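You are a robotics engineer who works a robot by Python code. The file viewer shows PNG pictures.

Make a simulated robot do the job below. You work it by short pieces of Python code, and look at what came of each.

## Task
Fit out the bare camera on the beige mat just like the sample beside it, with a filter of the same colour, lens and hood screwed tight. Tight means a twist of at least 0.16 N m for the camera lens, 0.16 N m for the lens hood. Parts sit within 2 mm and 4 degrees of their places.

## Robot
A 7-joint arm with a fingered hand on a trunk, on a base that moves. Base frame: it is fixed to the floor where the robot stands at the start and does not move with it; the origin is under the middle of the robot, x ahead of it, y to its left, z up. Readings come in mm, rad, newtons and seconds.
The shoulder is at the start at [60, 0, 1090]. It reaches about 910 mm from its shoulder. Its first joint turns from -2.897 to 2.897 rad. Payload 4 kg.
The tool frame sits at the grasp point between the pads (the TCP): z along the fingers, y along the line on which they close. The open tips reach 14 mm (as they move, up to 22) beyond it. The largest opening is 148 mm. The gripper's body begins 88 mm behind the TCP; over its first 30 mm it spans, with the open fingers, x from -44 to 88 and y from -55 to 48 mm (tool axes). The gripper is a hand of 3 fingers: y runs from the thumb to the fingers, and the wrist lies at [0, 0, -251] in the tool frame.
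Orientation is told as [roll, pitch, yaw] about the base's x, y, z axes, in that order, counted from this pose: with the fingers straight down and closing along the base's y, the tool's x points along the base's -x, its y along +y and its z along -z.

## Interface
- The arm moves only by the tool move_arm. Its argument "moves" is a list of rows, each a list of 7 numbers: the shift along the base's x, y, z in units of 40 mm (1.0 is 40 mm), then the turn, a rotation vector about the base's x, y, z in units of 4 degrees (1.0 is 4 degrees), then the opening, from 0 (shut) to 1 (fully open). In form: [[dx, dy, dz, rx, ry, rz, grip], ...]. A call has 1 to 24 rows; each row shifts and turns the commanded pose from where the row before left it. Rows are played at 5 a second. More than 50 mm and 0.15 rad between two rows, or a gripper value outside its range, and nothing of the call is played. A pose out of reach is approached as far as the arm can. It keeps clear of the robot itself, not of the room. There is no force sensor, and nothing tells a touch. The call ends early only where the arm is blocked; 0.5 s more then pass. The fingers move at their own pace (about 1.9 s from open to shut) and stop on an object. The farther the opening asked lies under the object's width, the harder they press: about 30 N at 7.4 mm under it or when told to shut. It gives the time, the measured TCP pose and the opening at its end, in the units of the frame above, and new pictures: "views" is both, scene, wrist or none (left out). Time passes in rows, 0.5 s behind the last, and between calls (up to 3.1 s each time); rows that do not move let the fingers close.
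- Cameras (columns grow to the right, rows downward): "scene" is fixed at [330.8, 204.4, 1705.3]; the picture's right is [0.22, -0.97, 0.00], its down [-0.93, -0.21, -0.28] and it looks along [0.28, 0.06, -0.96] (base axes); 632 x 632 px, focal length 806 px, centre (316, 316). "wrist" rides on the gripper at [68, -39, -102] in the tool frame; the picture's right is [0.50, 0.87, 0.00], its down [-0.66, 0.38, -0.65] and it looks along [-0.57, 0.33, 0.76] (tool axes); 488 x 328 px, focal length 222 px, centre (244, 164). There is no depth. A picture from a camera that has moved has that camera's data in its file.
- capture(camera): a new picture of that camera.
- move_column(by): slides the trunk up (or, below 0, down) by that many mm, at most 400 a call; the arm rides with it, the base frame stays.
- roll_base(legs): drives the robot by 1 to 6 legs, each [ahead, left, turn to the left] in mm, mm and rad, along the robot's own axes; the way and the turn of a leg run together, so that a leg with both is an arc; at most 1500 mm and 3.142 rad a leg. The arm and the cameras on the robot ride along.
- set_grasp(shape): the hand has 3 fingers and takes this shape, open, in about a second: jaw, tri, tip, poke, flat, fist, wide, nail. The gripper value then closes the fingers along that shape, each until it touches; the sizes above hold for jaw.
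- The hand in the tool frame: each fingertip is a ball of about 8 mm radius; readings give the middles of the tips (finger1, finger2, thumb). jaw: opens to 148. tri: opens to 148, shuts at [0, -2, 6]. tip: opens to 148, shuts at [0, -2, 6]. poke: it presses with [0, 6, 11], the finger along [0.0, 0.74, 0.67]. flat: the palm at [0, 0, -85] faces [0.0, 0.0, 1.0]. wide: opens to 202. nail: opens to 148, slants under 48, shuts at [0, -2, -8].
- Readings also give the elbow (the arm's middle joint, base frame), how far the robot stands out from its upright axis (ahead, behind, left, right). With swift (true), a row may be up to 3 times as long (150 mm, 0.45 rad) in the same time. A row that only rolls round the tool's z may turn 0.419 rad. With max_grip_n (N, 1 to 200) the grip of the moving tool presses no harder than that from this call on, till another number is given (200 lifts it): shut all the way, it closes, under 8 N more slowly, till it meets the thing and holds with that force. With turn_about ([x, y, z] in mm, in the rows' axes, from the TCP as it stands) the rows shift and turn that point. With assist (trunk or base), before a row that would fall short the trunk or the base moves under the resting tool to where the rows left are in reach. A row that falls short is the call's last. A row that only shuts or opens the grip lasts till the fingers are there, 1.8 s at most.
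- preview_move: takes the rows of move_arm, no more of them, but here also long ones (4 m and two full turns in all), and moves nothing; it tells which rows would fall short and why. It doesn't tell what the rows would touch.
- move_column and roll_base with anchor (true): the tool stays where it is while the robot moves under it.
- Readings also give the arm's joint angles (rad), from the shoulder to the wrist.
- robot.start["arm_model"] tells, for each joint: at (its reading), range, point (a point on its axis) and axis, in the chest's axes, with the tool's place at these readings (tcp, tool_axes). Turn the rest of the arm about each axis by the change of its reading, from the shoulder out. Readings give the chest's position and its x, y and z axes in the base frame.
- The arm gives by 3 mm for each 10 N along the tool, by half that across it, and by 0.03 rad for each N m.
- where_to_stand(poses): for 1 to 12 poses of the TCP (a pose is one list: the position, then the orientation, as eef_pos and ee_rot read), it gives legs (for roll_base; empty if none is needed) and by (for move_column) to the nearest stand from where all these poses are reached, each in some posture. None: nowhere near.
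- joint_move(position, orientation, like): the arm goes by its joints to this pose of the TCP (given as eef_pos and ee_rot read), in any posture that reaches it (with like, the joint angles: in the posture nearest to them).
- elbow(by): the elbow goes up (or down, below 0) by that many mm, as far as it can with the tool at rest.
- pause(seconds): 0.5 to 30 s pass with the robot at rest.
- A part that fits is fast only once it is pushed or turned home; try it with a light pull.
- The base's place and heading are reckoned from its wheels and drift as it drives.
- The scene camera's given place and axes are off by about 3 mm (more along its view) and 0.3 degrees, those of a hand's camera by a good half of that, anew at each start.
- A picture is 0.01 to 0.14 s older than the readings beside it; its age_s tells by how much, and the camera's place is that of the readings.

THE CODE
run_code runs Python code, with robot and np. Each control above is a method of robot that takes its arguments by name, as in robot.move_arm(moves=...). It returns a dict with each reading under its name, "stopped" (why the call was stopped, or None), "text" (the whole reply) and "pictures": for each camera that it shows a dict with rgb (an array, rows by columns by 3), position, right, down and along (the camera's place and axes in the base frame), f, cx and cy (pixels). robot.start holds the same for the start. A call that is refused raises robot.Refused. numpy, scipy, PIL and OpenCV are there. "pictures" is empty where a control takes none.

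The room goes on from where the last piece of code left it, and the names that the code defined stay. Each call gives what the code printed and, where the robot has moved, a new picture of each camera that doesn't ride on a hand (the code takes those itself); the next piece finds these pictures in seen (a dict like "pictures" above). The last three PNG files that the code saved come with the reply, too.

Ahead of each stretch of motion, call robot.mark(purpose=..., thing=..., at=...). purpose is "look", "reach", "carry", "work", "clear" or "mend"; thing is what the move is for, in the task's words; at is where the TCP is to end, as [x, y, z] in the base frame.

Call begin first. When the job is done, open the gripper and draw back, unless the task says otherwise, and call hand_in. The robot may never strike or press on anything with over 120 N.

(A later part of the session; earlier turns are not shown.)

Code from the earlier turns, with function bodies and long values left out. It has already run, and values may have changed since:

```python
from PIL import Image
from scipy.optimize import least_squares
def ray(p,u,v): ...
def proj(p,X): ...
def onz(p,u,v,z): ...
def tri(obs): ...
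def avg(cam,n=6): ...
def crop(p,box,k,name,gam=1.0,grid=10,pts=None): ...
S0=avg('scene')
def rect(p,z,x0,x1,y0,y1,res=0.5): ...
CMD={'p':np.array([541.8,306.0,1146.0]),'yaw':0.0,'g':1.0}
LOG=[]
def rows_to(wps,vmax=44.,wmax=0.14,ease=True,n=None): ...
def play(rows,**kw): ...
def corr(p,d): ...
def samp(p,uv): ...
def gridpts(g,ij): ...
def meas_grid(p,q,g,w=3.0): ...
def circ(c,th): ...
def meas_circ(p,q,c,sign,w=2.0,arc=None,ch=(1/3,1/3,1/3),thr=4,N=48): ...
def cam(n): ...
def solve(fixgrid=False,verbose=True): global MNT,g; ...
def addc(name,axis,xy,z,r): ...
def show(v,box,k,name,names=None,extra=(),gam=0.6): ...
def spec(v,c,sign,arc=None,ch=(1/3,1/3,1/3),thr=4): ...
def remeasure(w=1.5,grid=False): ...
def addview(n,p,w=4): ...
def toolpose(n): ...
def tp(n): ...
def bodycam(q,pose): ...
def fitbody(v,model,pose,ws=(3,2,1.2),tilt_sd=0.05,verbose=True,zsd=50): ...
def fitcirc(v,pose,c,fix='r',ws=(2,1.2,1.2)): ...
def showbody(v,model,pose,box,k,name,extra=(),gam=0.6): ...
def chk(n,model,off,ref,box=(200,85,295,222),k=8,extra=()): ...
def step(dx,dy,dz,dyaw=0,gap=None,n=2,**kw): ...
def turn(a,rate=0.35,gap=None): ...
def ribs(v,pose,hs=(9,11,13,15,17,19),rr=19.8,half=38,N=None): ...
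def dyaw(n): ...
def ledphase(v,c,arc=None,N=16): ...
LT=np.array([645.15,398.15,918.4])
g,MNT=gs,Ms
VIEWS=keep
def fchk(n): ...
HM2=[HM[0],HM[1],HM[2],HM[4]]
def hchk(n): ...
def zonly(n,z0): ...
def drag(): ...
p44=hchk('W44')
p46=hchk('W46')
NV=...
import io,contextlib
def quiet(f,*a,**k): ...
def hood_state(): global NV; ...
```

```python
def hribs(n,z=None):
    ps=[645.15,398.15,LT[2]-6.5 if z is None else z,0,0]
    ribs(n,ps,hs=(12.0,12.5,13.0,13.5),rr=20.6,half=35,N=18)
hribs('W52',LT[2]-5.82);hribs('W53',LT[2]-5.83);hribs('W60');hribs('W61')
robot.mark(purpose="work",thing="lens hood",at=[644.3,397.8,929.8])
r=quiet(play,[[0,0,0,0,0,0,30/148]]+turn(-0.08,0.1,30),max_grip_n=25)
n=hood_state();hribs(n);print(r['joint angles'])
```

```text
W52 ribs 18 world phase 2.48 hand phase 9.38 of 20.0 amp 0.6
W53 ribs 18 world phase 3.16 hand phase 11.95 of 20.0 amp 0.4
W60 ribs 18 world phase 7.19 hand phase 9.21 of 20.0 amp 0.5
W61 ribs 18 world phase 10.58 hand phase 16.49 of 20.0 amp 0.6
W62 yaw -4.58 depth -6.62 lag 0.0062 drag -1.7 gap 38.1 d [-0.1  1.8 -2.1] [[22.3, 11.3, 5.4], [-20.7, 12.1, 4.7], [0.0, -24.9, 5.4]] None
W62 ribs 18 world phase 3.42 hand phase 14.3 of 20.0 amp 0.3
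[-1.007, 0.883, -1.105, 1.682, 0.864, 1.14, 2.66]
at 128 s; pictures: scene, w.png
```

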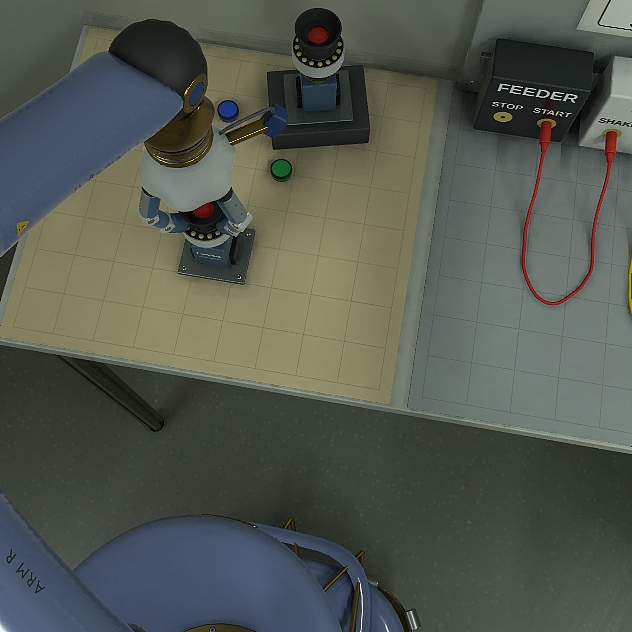

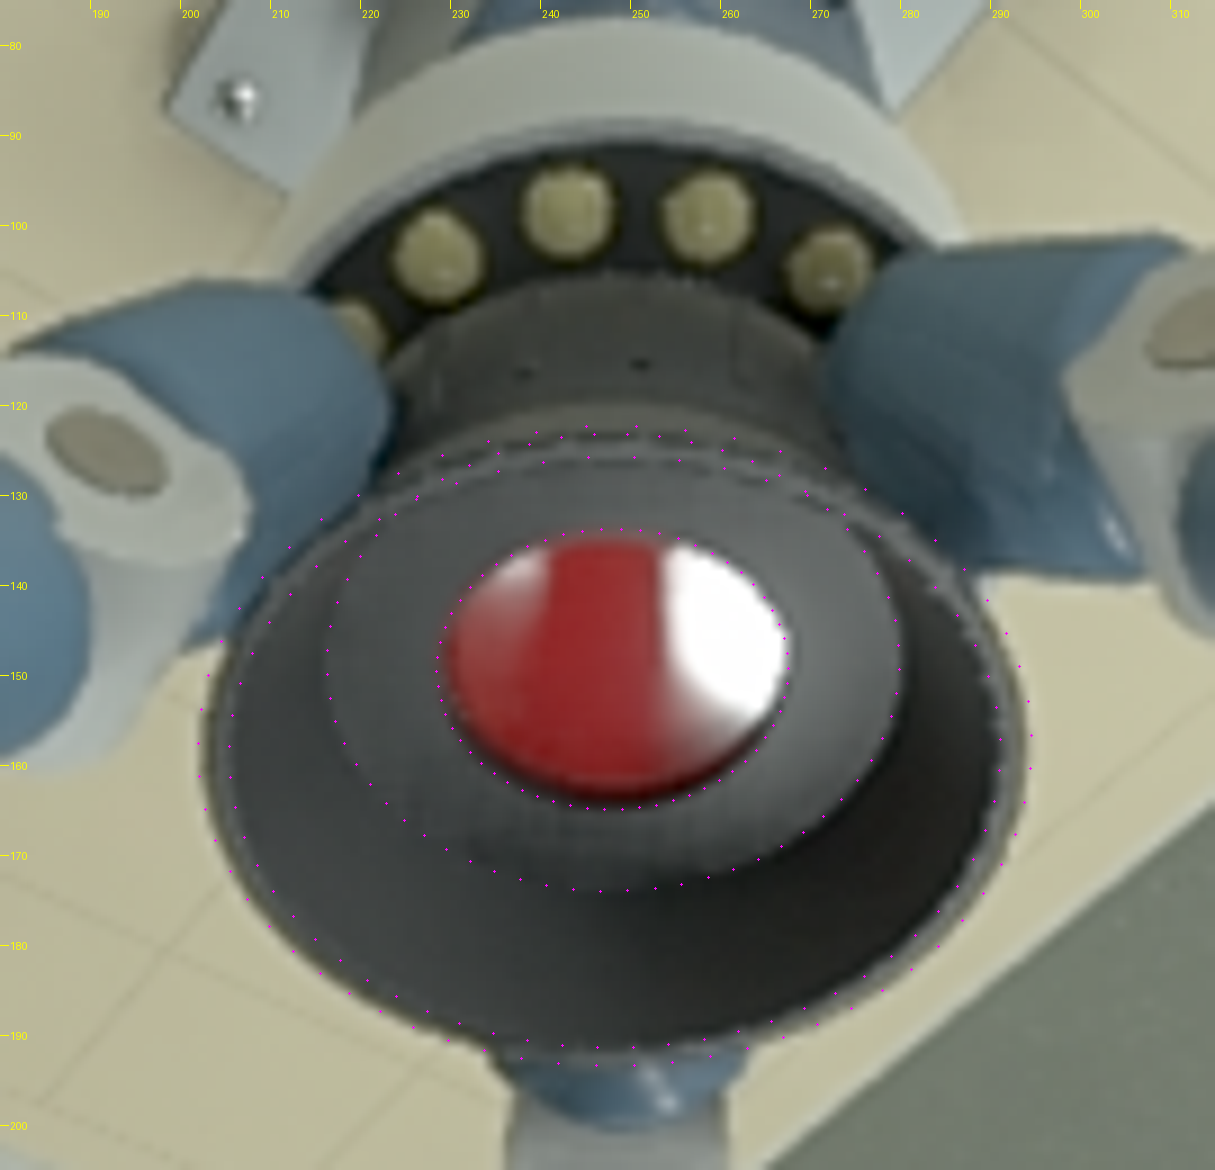

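```python
r=quiet(play,turn(-0.14,0.1))
n=hood_state();hribs(n);print(r['joint angles'])
if dyaw(n)<0.012:
    r=quiet(play,turn(-0.14,0.1))
    n=hood_state();hribs(n);print(r['joint angles'])
```

```text
W63 yaw -4.72 depth -6.65 lag 0.0209 drag -5.5 gap 38.1 d [ 0.2  1.9 -2. ] [[22.3, 11.3, 5.4], [-19.3, 15.0, 4.1], [0.0, -24.9, 5.4]] None
W63 ribs 18 world phase 0.98 hand phase 18.51 of 20.0 amp 0.3
[-1.021, 0.908, -1.14, 1.677, 0.892, 1.168, 2.772]
at 129 s; pictures: scene, w.png
```

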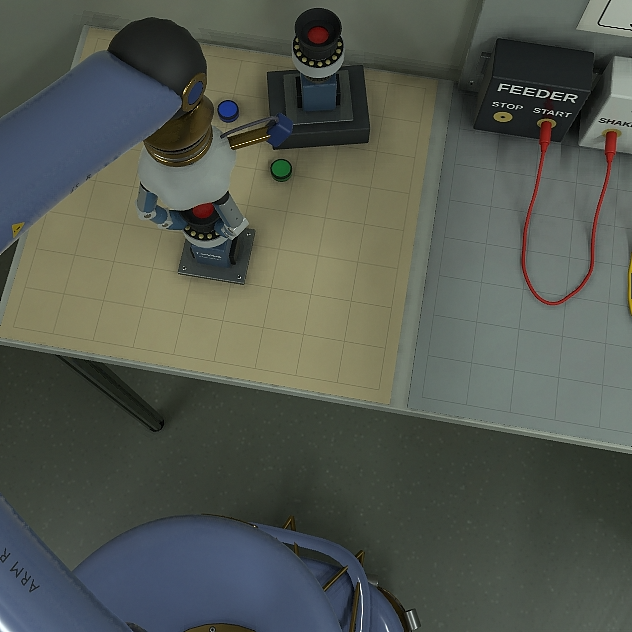

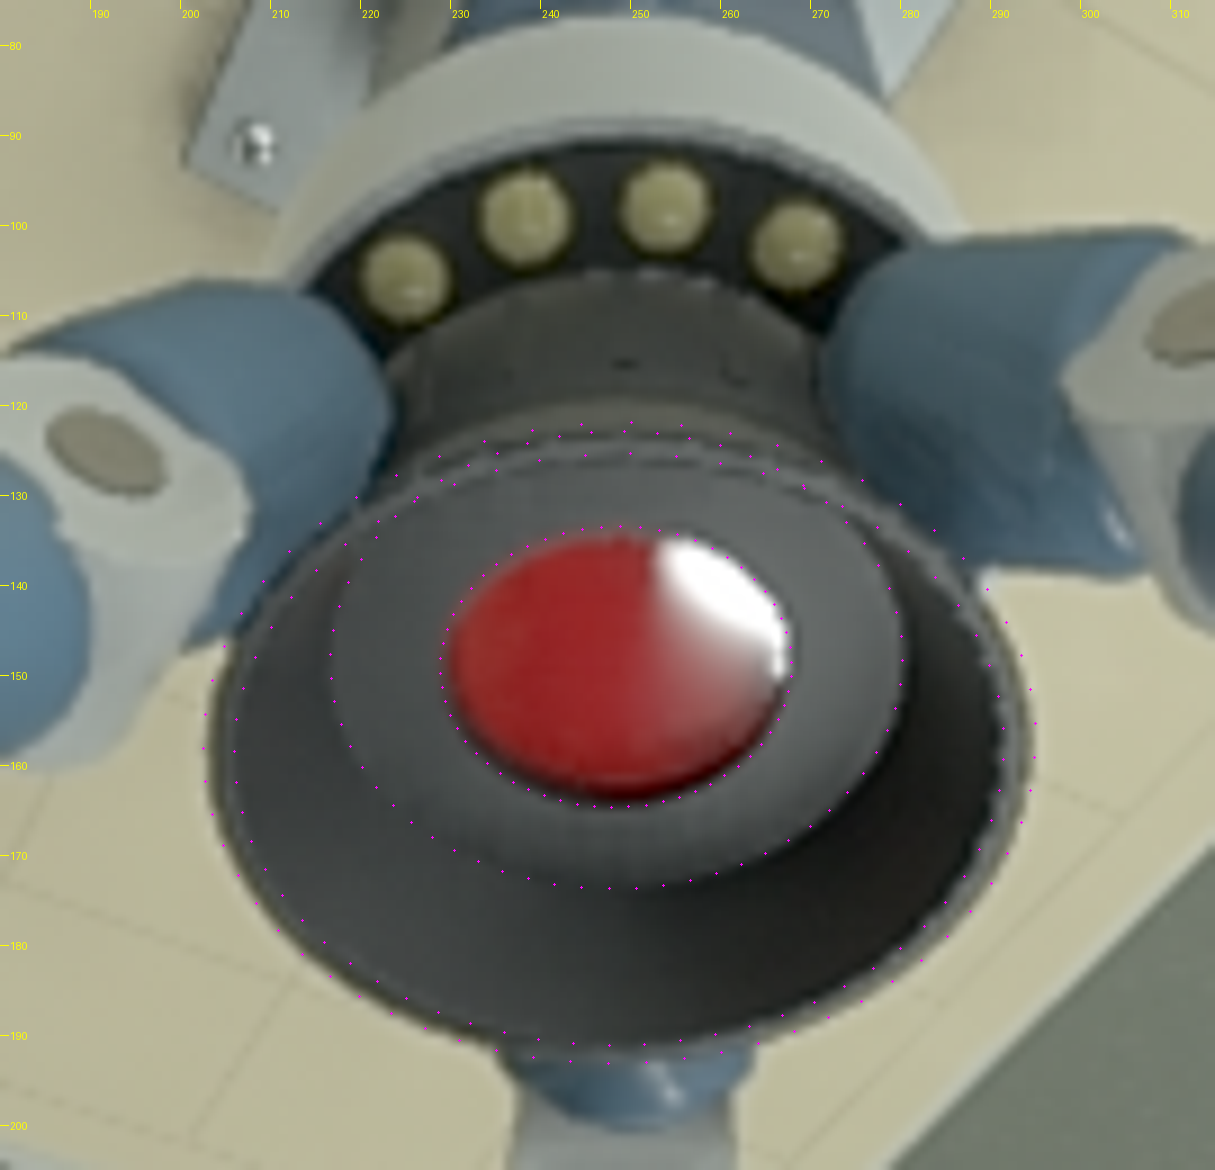

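```python
robot.mark(purpose="clear",thing="lens hood",at=[644.3,397.8,929.8])
r=quiet(play,[[0,0,0,0,0,0,66/148]])
n=hood_state();hribs(n);print(r['joint angles'])
print('torque N m',round((dyaw('W63')-dyaw(n))/0.03,2))
print(fitbody(n,HM2,[645.15,398.15,911.8,0,0]))
RM3=[[17.05,27.62,1,(0,70)]]
a=fitbody(n,RM3,[645,397.5,890.5,0,0],tilt_sd=0.003,zsd=0.1)
```

```text
W64 yaw -4.72 depth -6.66 lag 0.0012 drag -0.8 gap 65.2 d [ 0.8  0.4 -2. ] [[36.4, 20.0, 5.0], [-35.6, 20.8, 6.6], [0.2, -40.2, 5.1]] None
W64 ribs 18 world phase 0.27 hand phase 18.71 of 20.0 amp 0.4
[-1.021, 0.911, -1.143, 1.674, 0.894, 1.171, 2.789]
torque N m 0.66
W64 pose [645.06 398.26 911.62] tilt deg [0.19 0.01] [(30, 0.07, 0.11), (36, -0.03, 0.19), (27, 0.04, 0.11), (34, -0.09, 0.24)]
[645.05736464 398.26247175 911.62282729   0.00335164   0.00022254]
W64 pose [644.59 397.56 890.5 ] tilt deg [-0.01  0.01] [(29, 0.01, 0.08)]
at 131 s; pictures: scene, w.png
```

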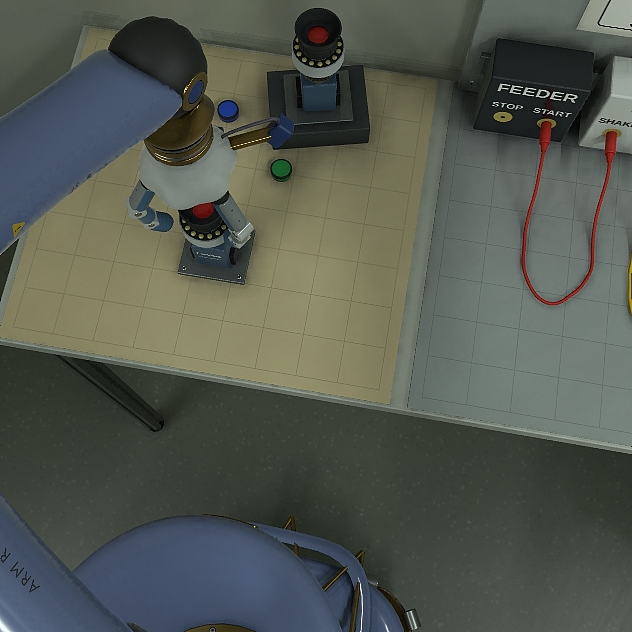

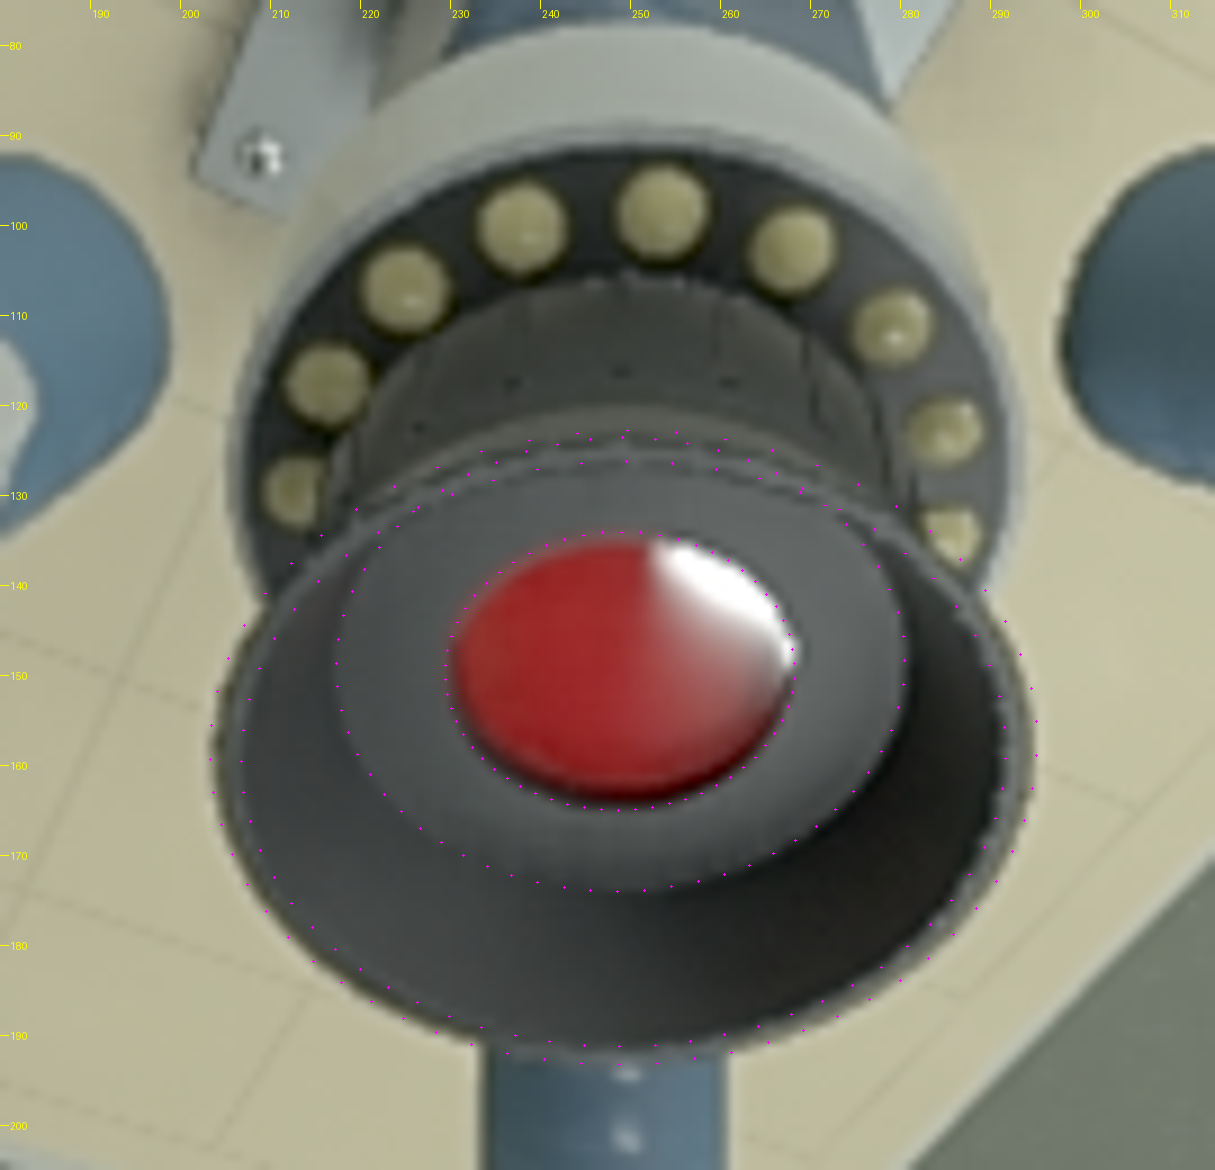

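```python
robot.mark(purpose="clear",thing="fitted camera",at=[615,420,1070])
rows=rows_to([(644.3,397.8,975,-4.68,100),(635,405,1025,-4.55,130),(615,420,1070,-4.4,148)],vmax=36)
print(robot.preview_move(moves=rows)['text'])
r=play(rows)
S3=avg('scene',6)
a=crop(S3,(160,0,380,300),4,None,0.65,grid=0);b=crop(S0,(160,0,380,300),4,None,0.65,grid=0)
im=Image.new('RGB',(1760,1200));im.paste(b,(0,0));im.paste(a,(880,0));im.save('a.png')
p=avg('wrist',6);addview('WF',p);crop(p,(0,0,488,328),3,'w.png',0.65,grid=0)
th=np.linspace(0,2*np.pi,40,endpoint=False)
q=corr(S3,VIEWS['S0']['d'])
exp=[[645.15,398.15,g[5]+173.83-33.8,24.8],[645.15,398.15,g[5]+142.18-33.8,27.6],[645.15,398.15,g[5]+125.5-33.8,29.3]]
crop(S3,(165,175,265,290),10,'b.png',0.55,grid=0,pts=np.concatenate([proj(q,circ(c,th)) for c in exp]))
```

```text
every row is in reach
fingertips at the last pose, as now bent (base frame): [[608.0, 380.0, 1062.0], [585.0, 448.0, 1062.0], [654.0, 433.0, 1062.0]]
t 132.6 stopped None | cmd [ 615.  420. 1070.] -4.4 gap 148.0
  pos [615.8, 421.4, 1067.0] d [ 0.8  1.4 -3. ] rot [-0.002, -0.004, 1.882] gap 127.8 tips [[65.9, 38.7, 6.2], [-66.0, 37.6, 6.2], [0.1, -76.8, 5.2]]
  q [-1.171, 0.672, -1.276, 1.567, 0.654, 1.391, 2.665] chest [115.1, 263.3, 1089.6]
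noise 2.9308008156025847
noise 1.5713804838398642
WF grid pts 309 med 0.05 d [-1.31  0.69 -2.07] [-0.0015 -0.0033 -0.0011]
at 133 s; pictures: scene, a.png, w.png, b.png
```

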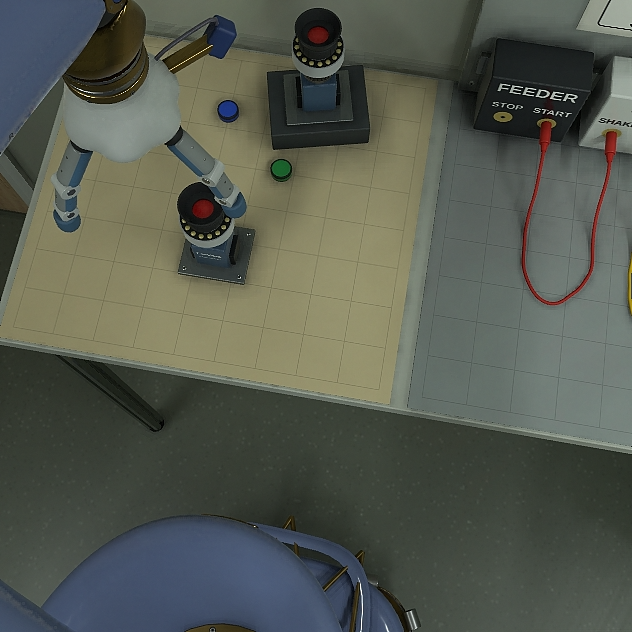

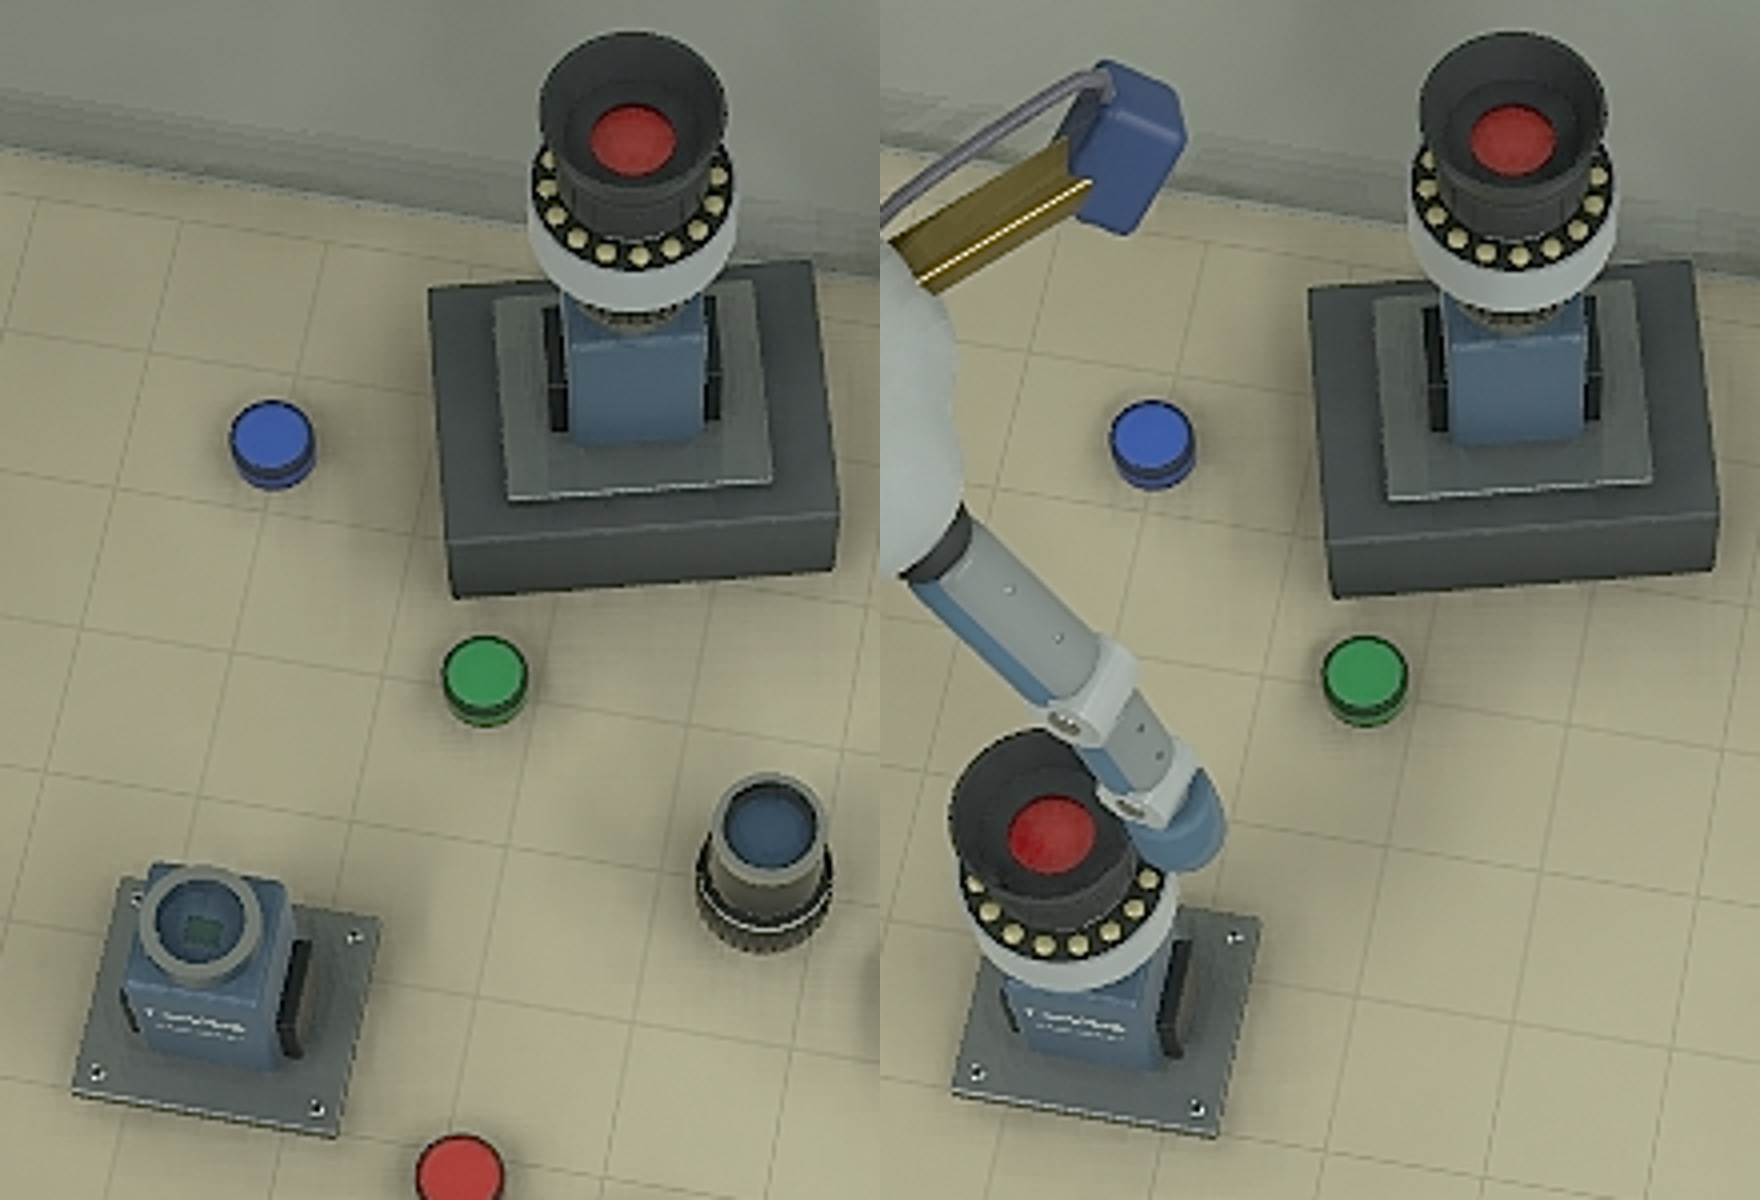

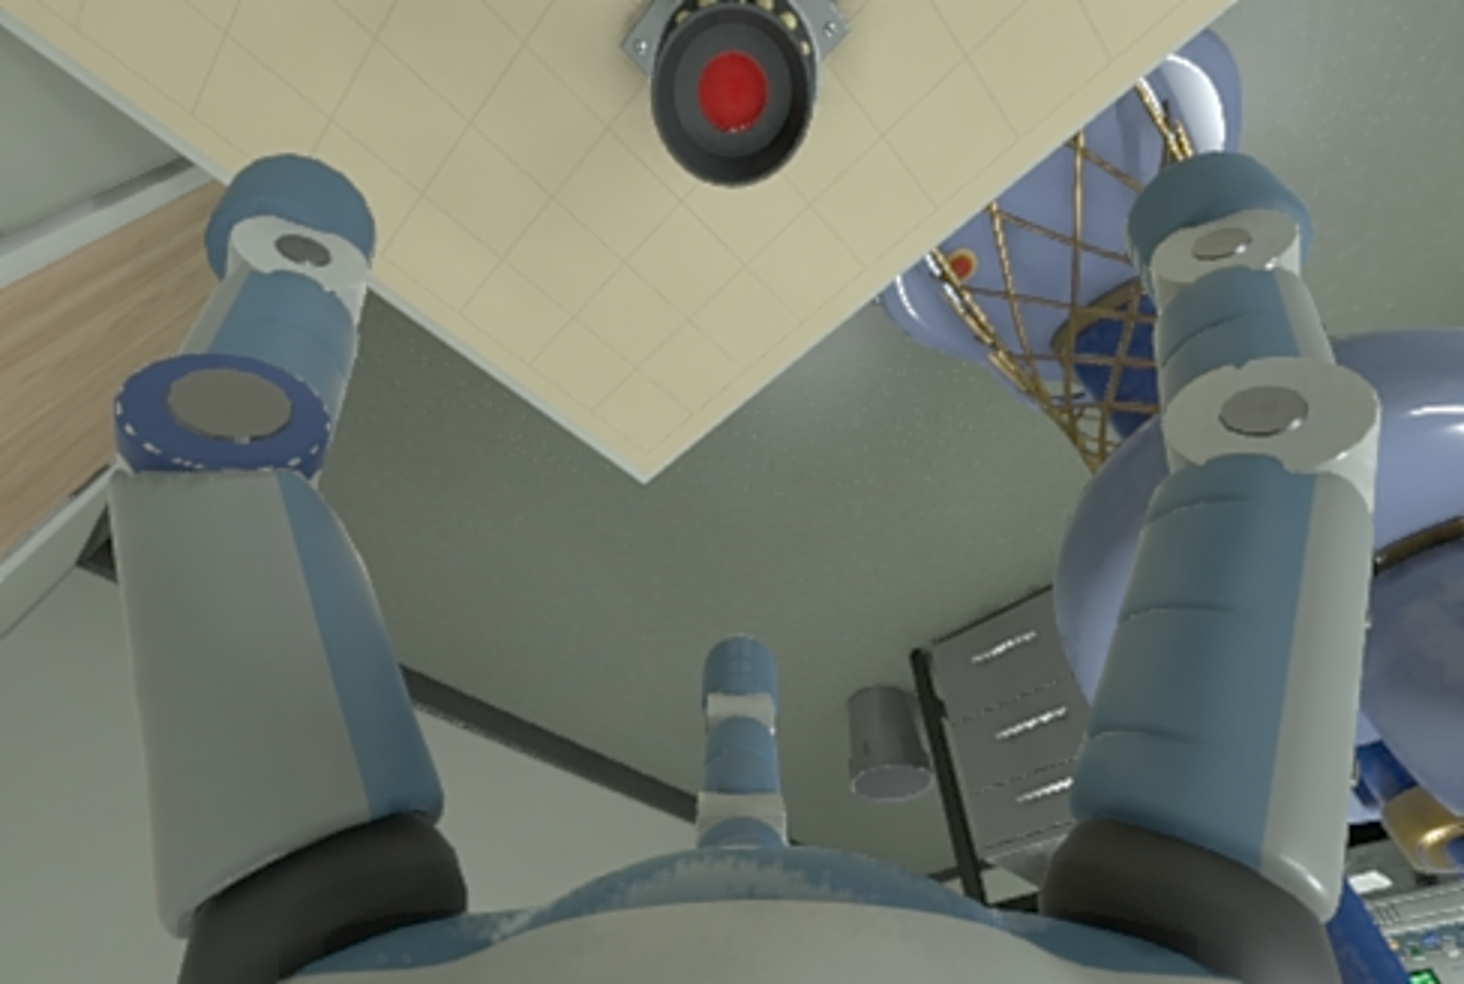

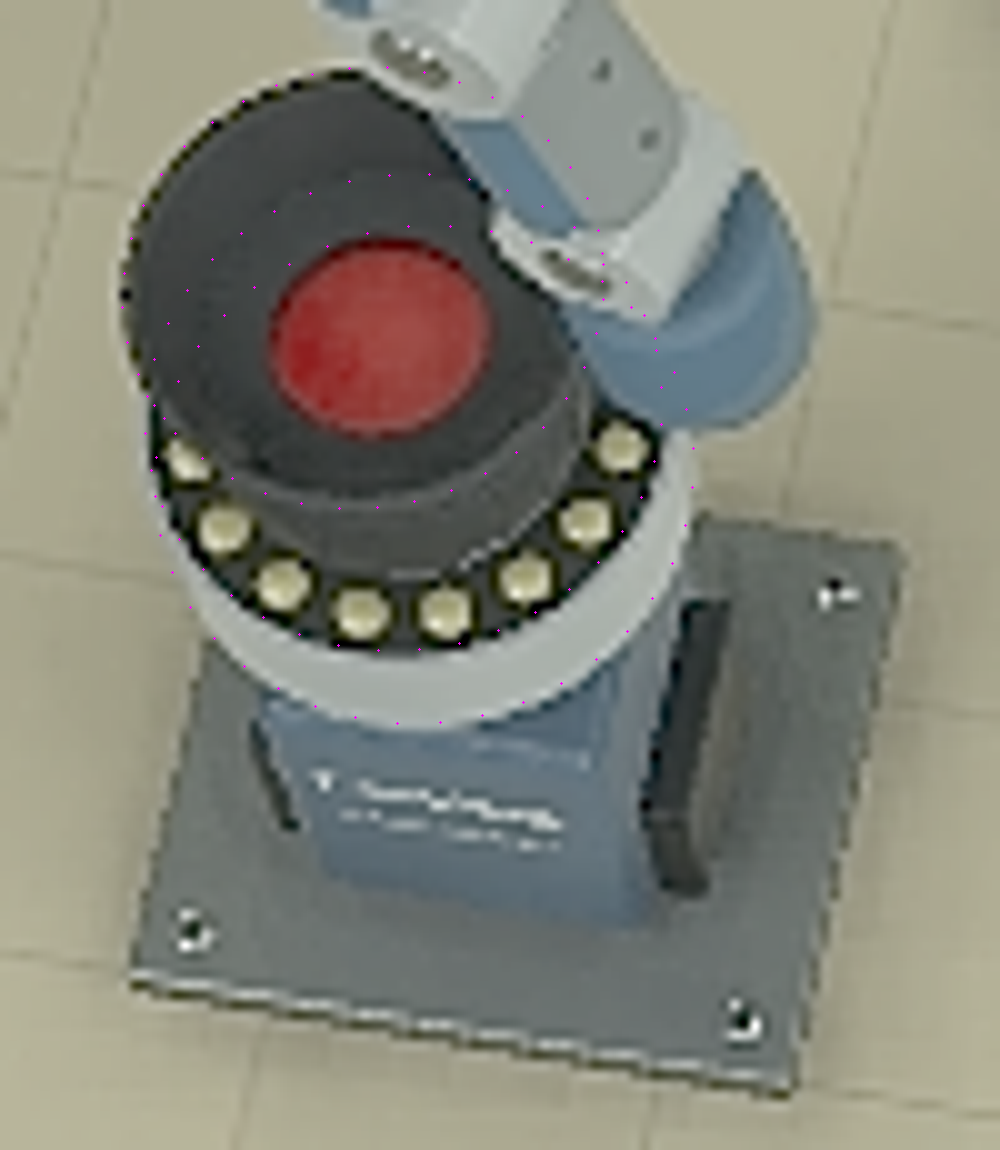

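Request:
hand_in()

```text
Handed in.
```

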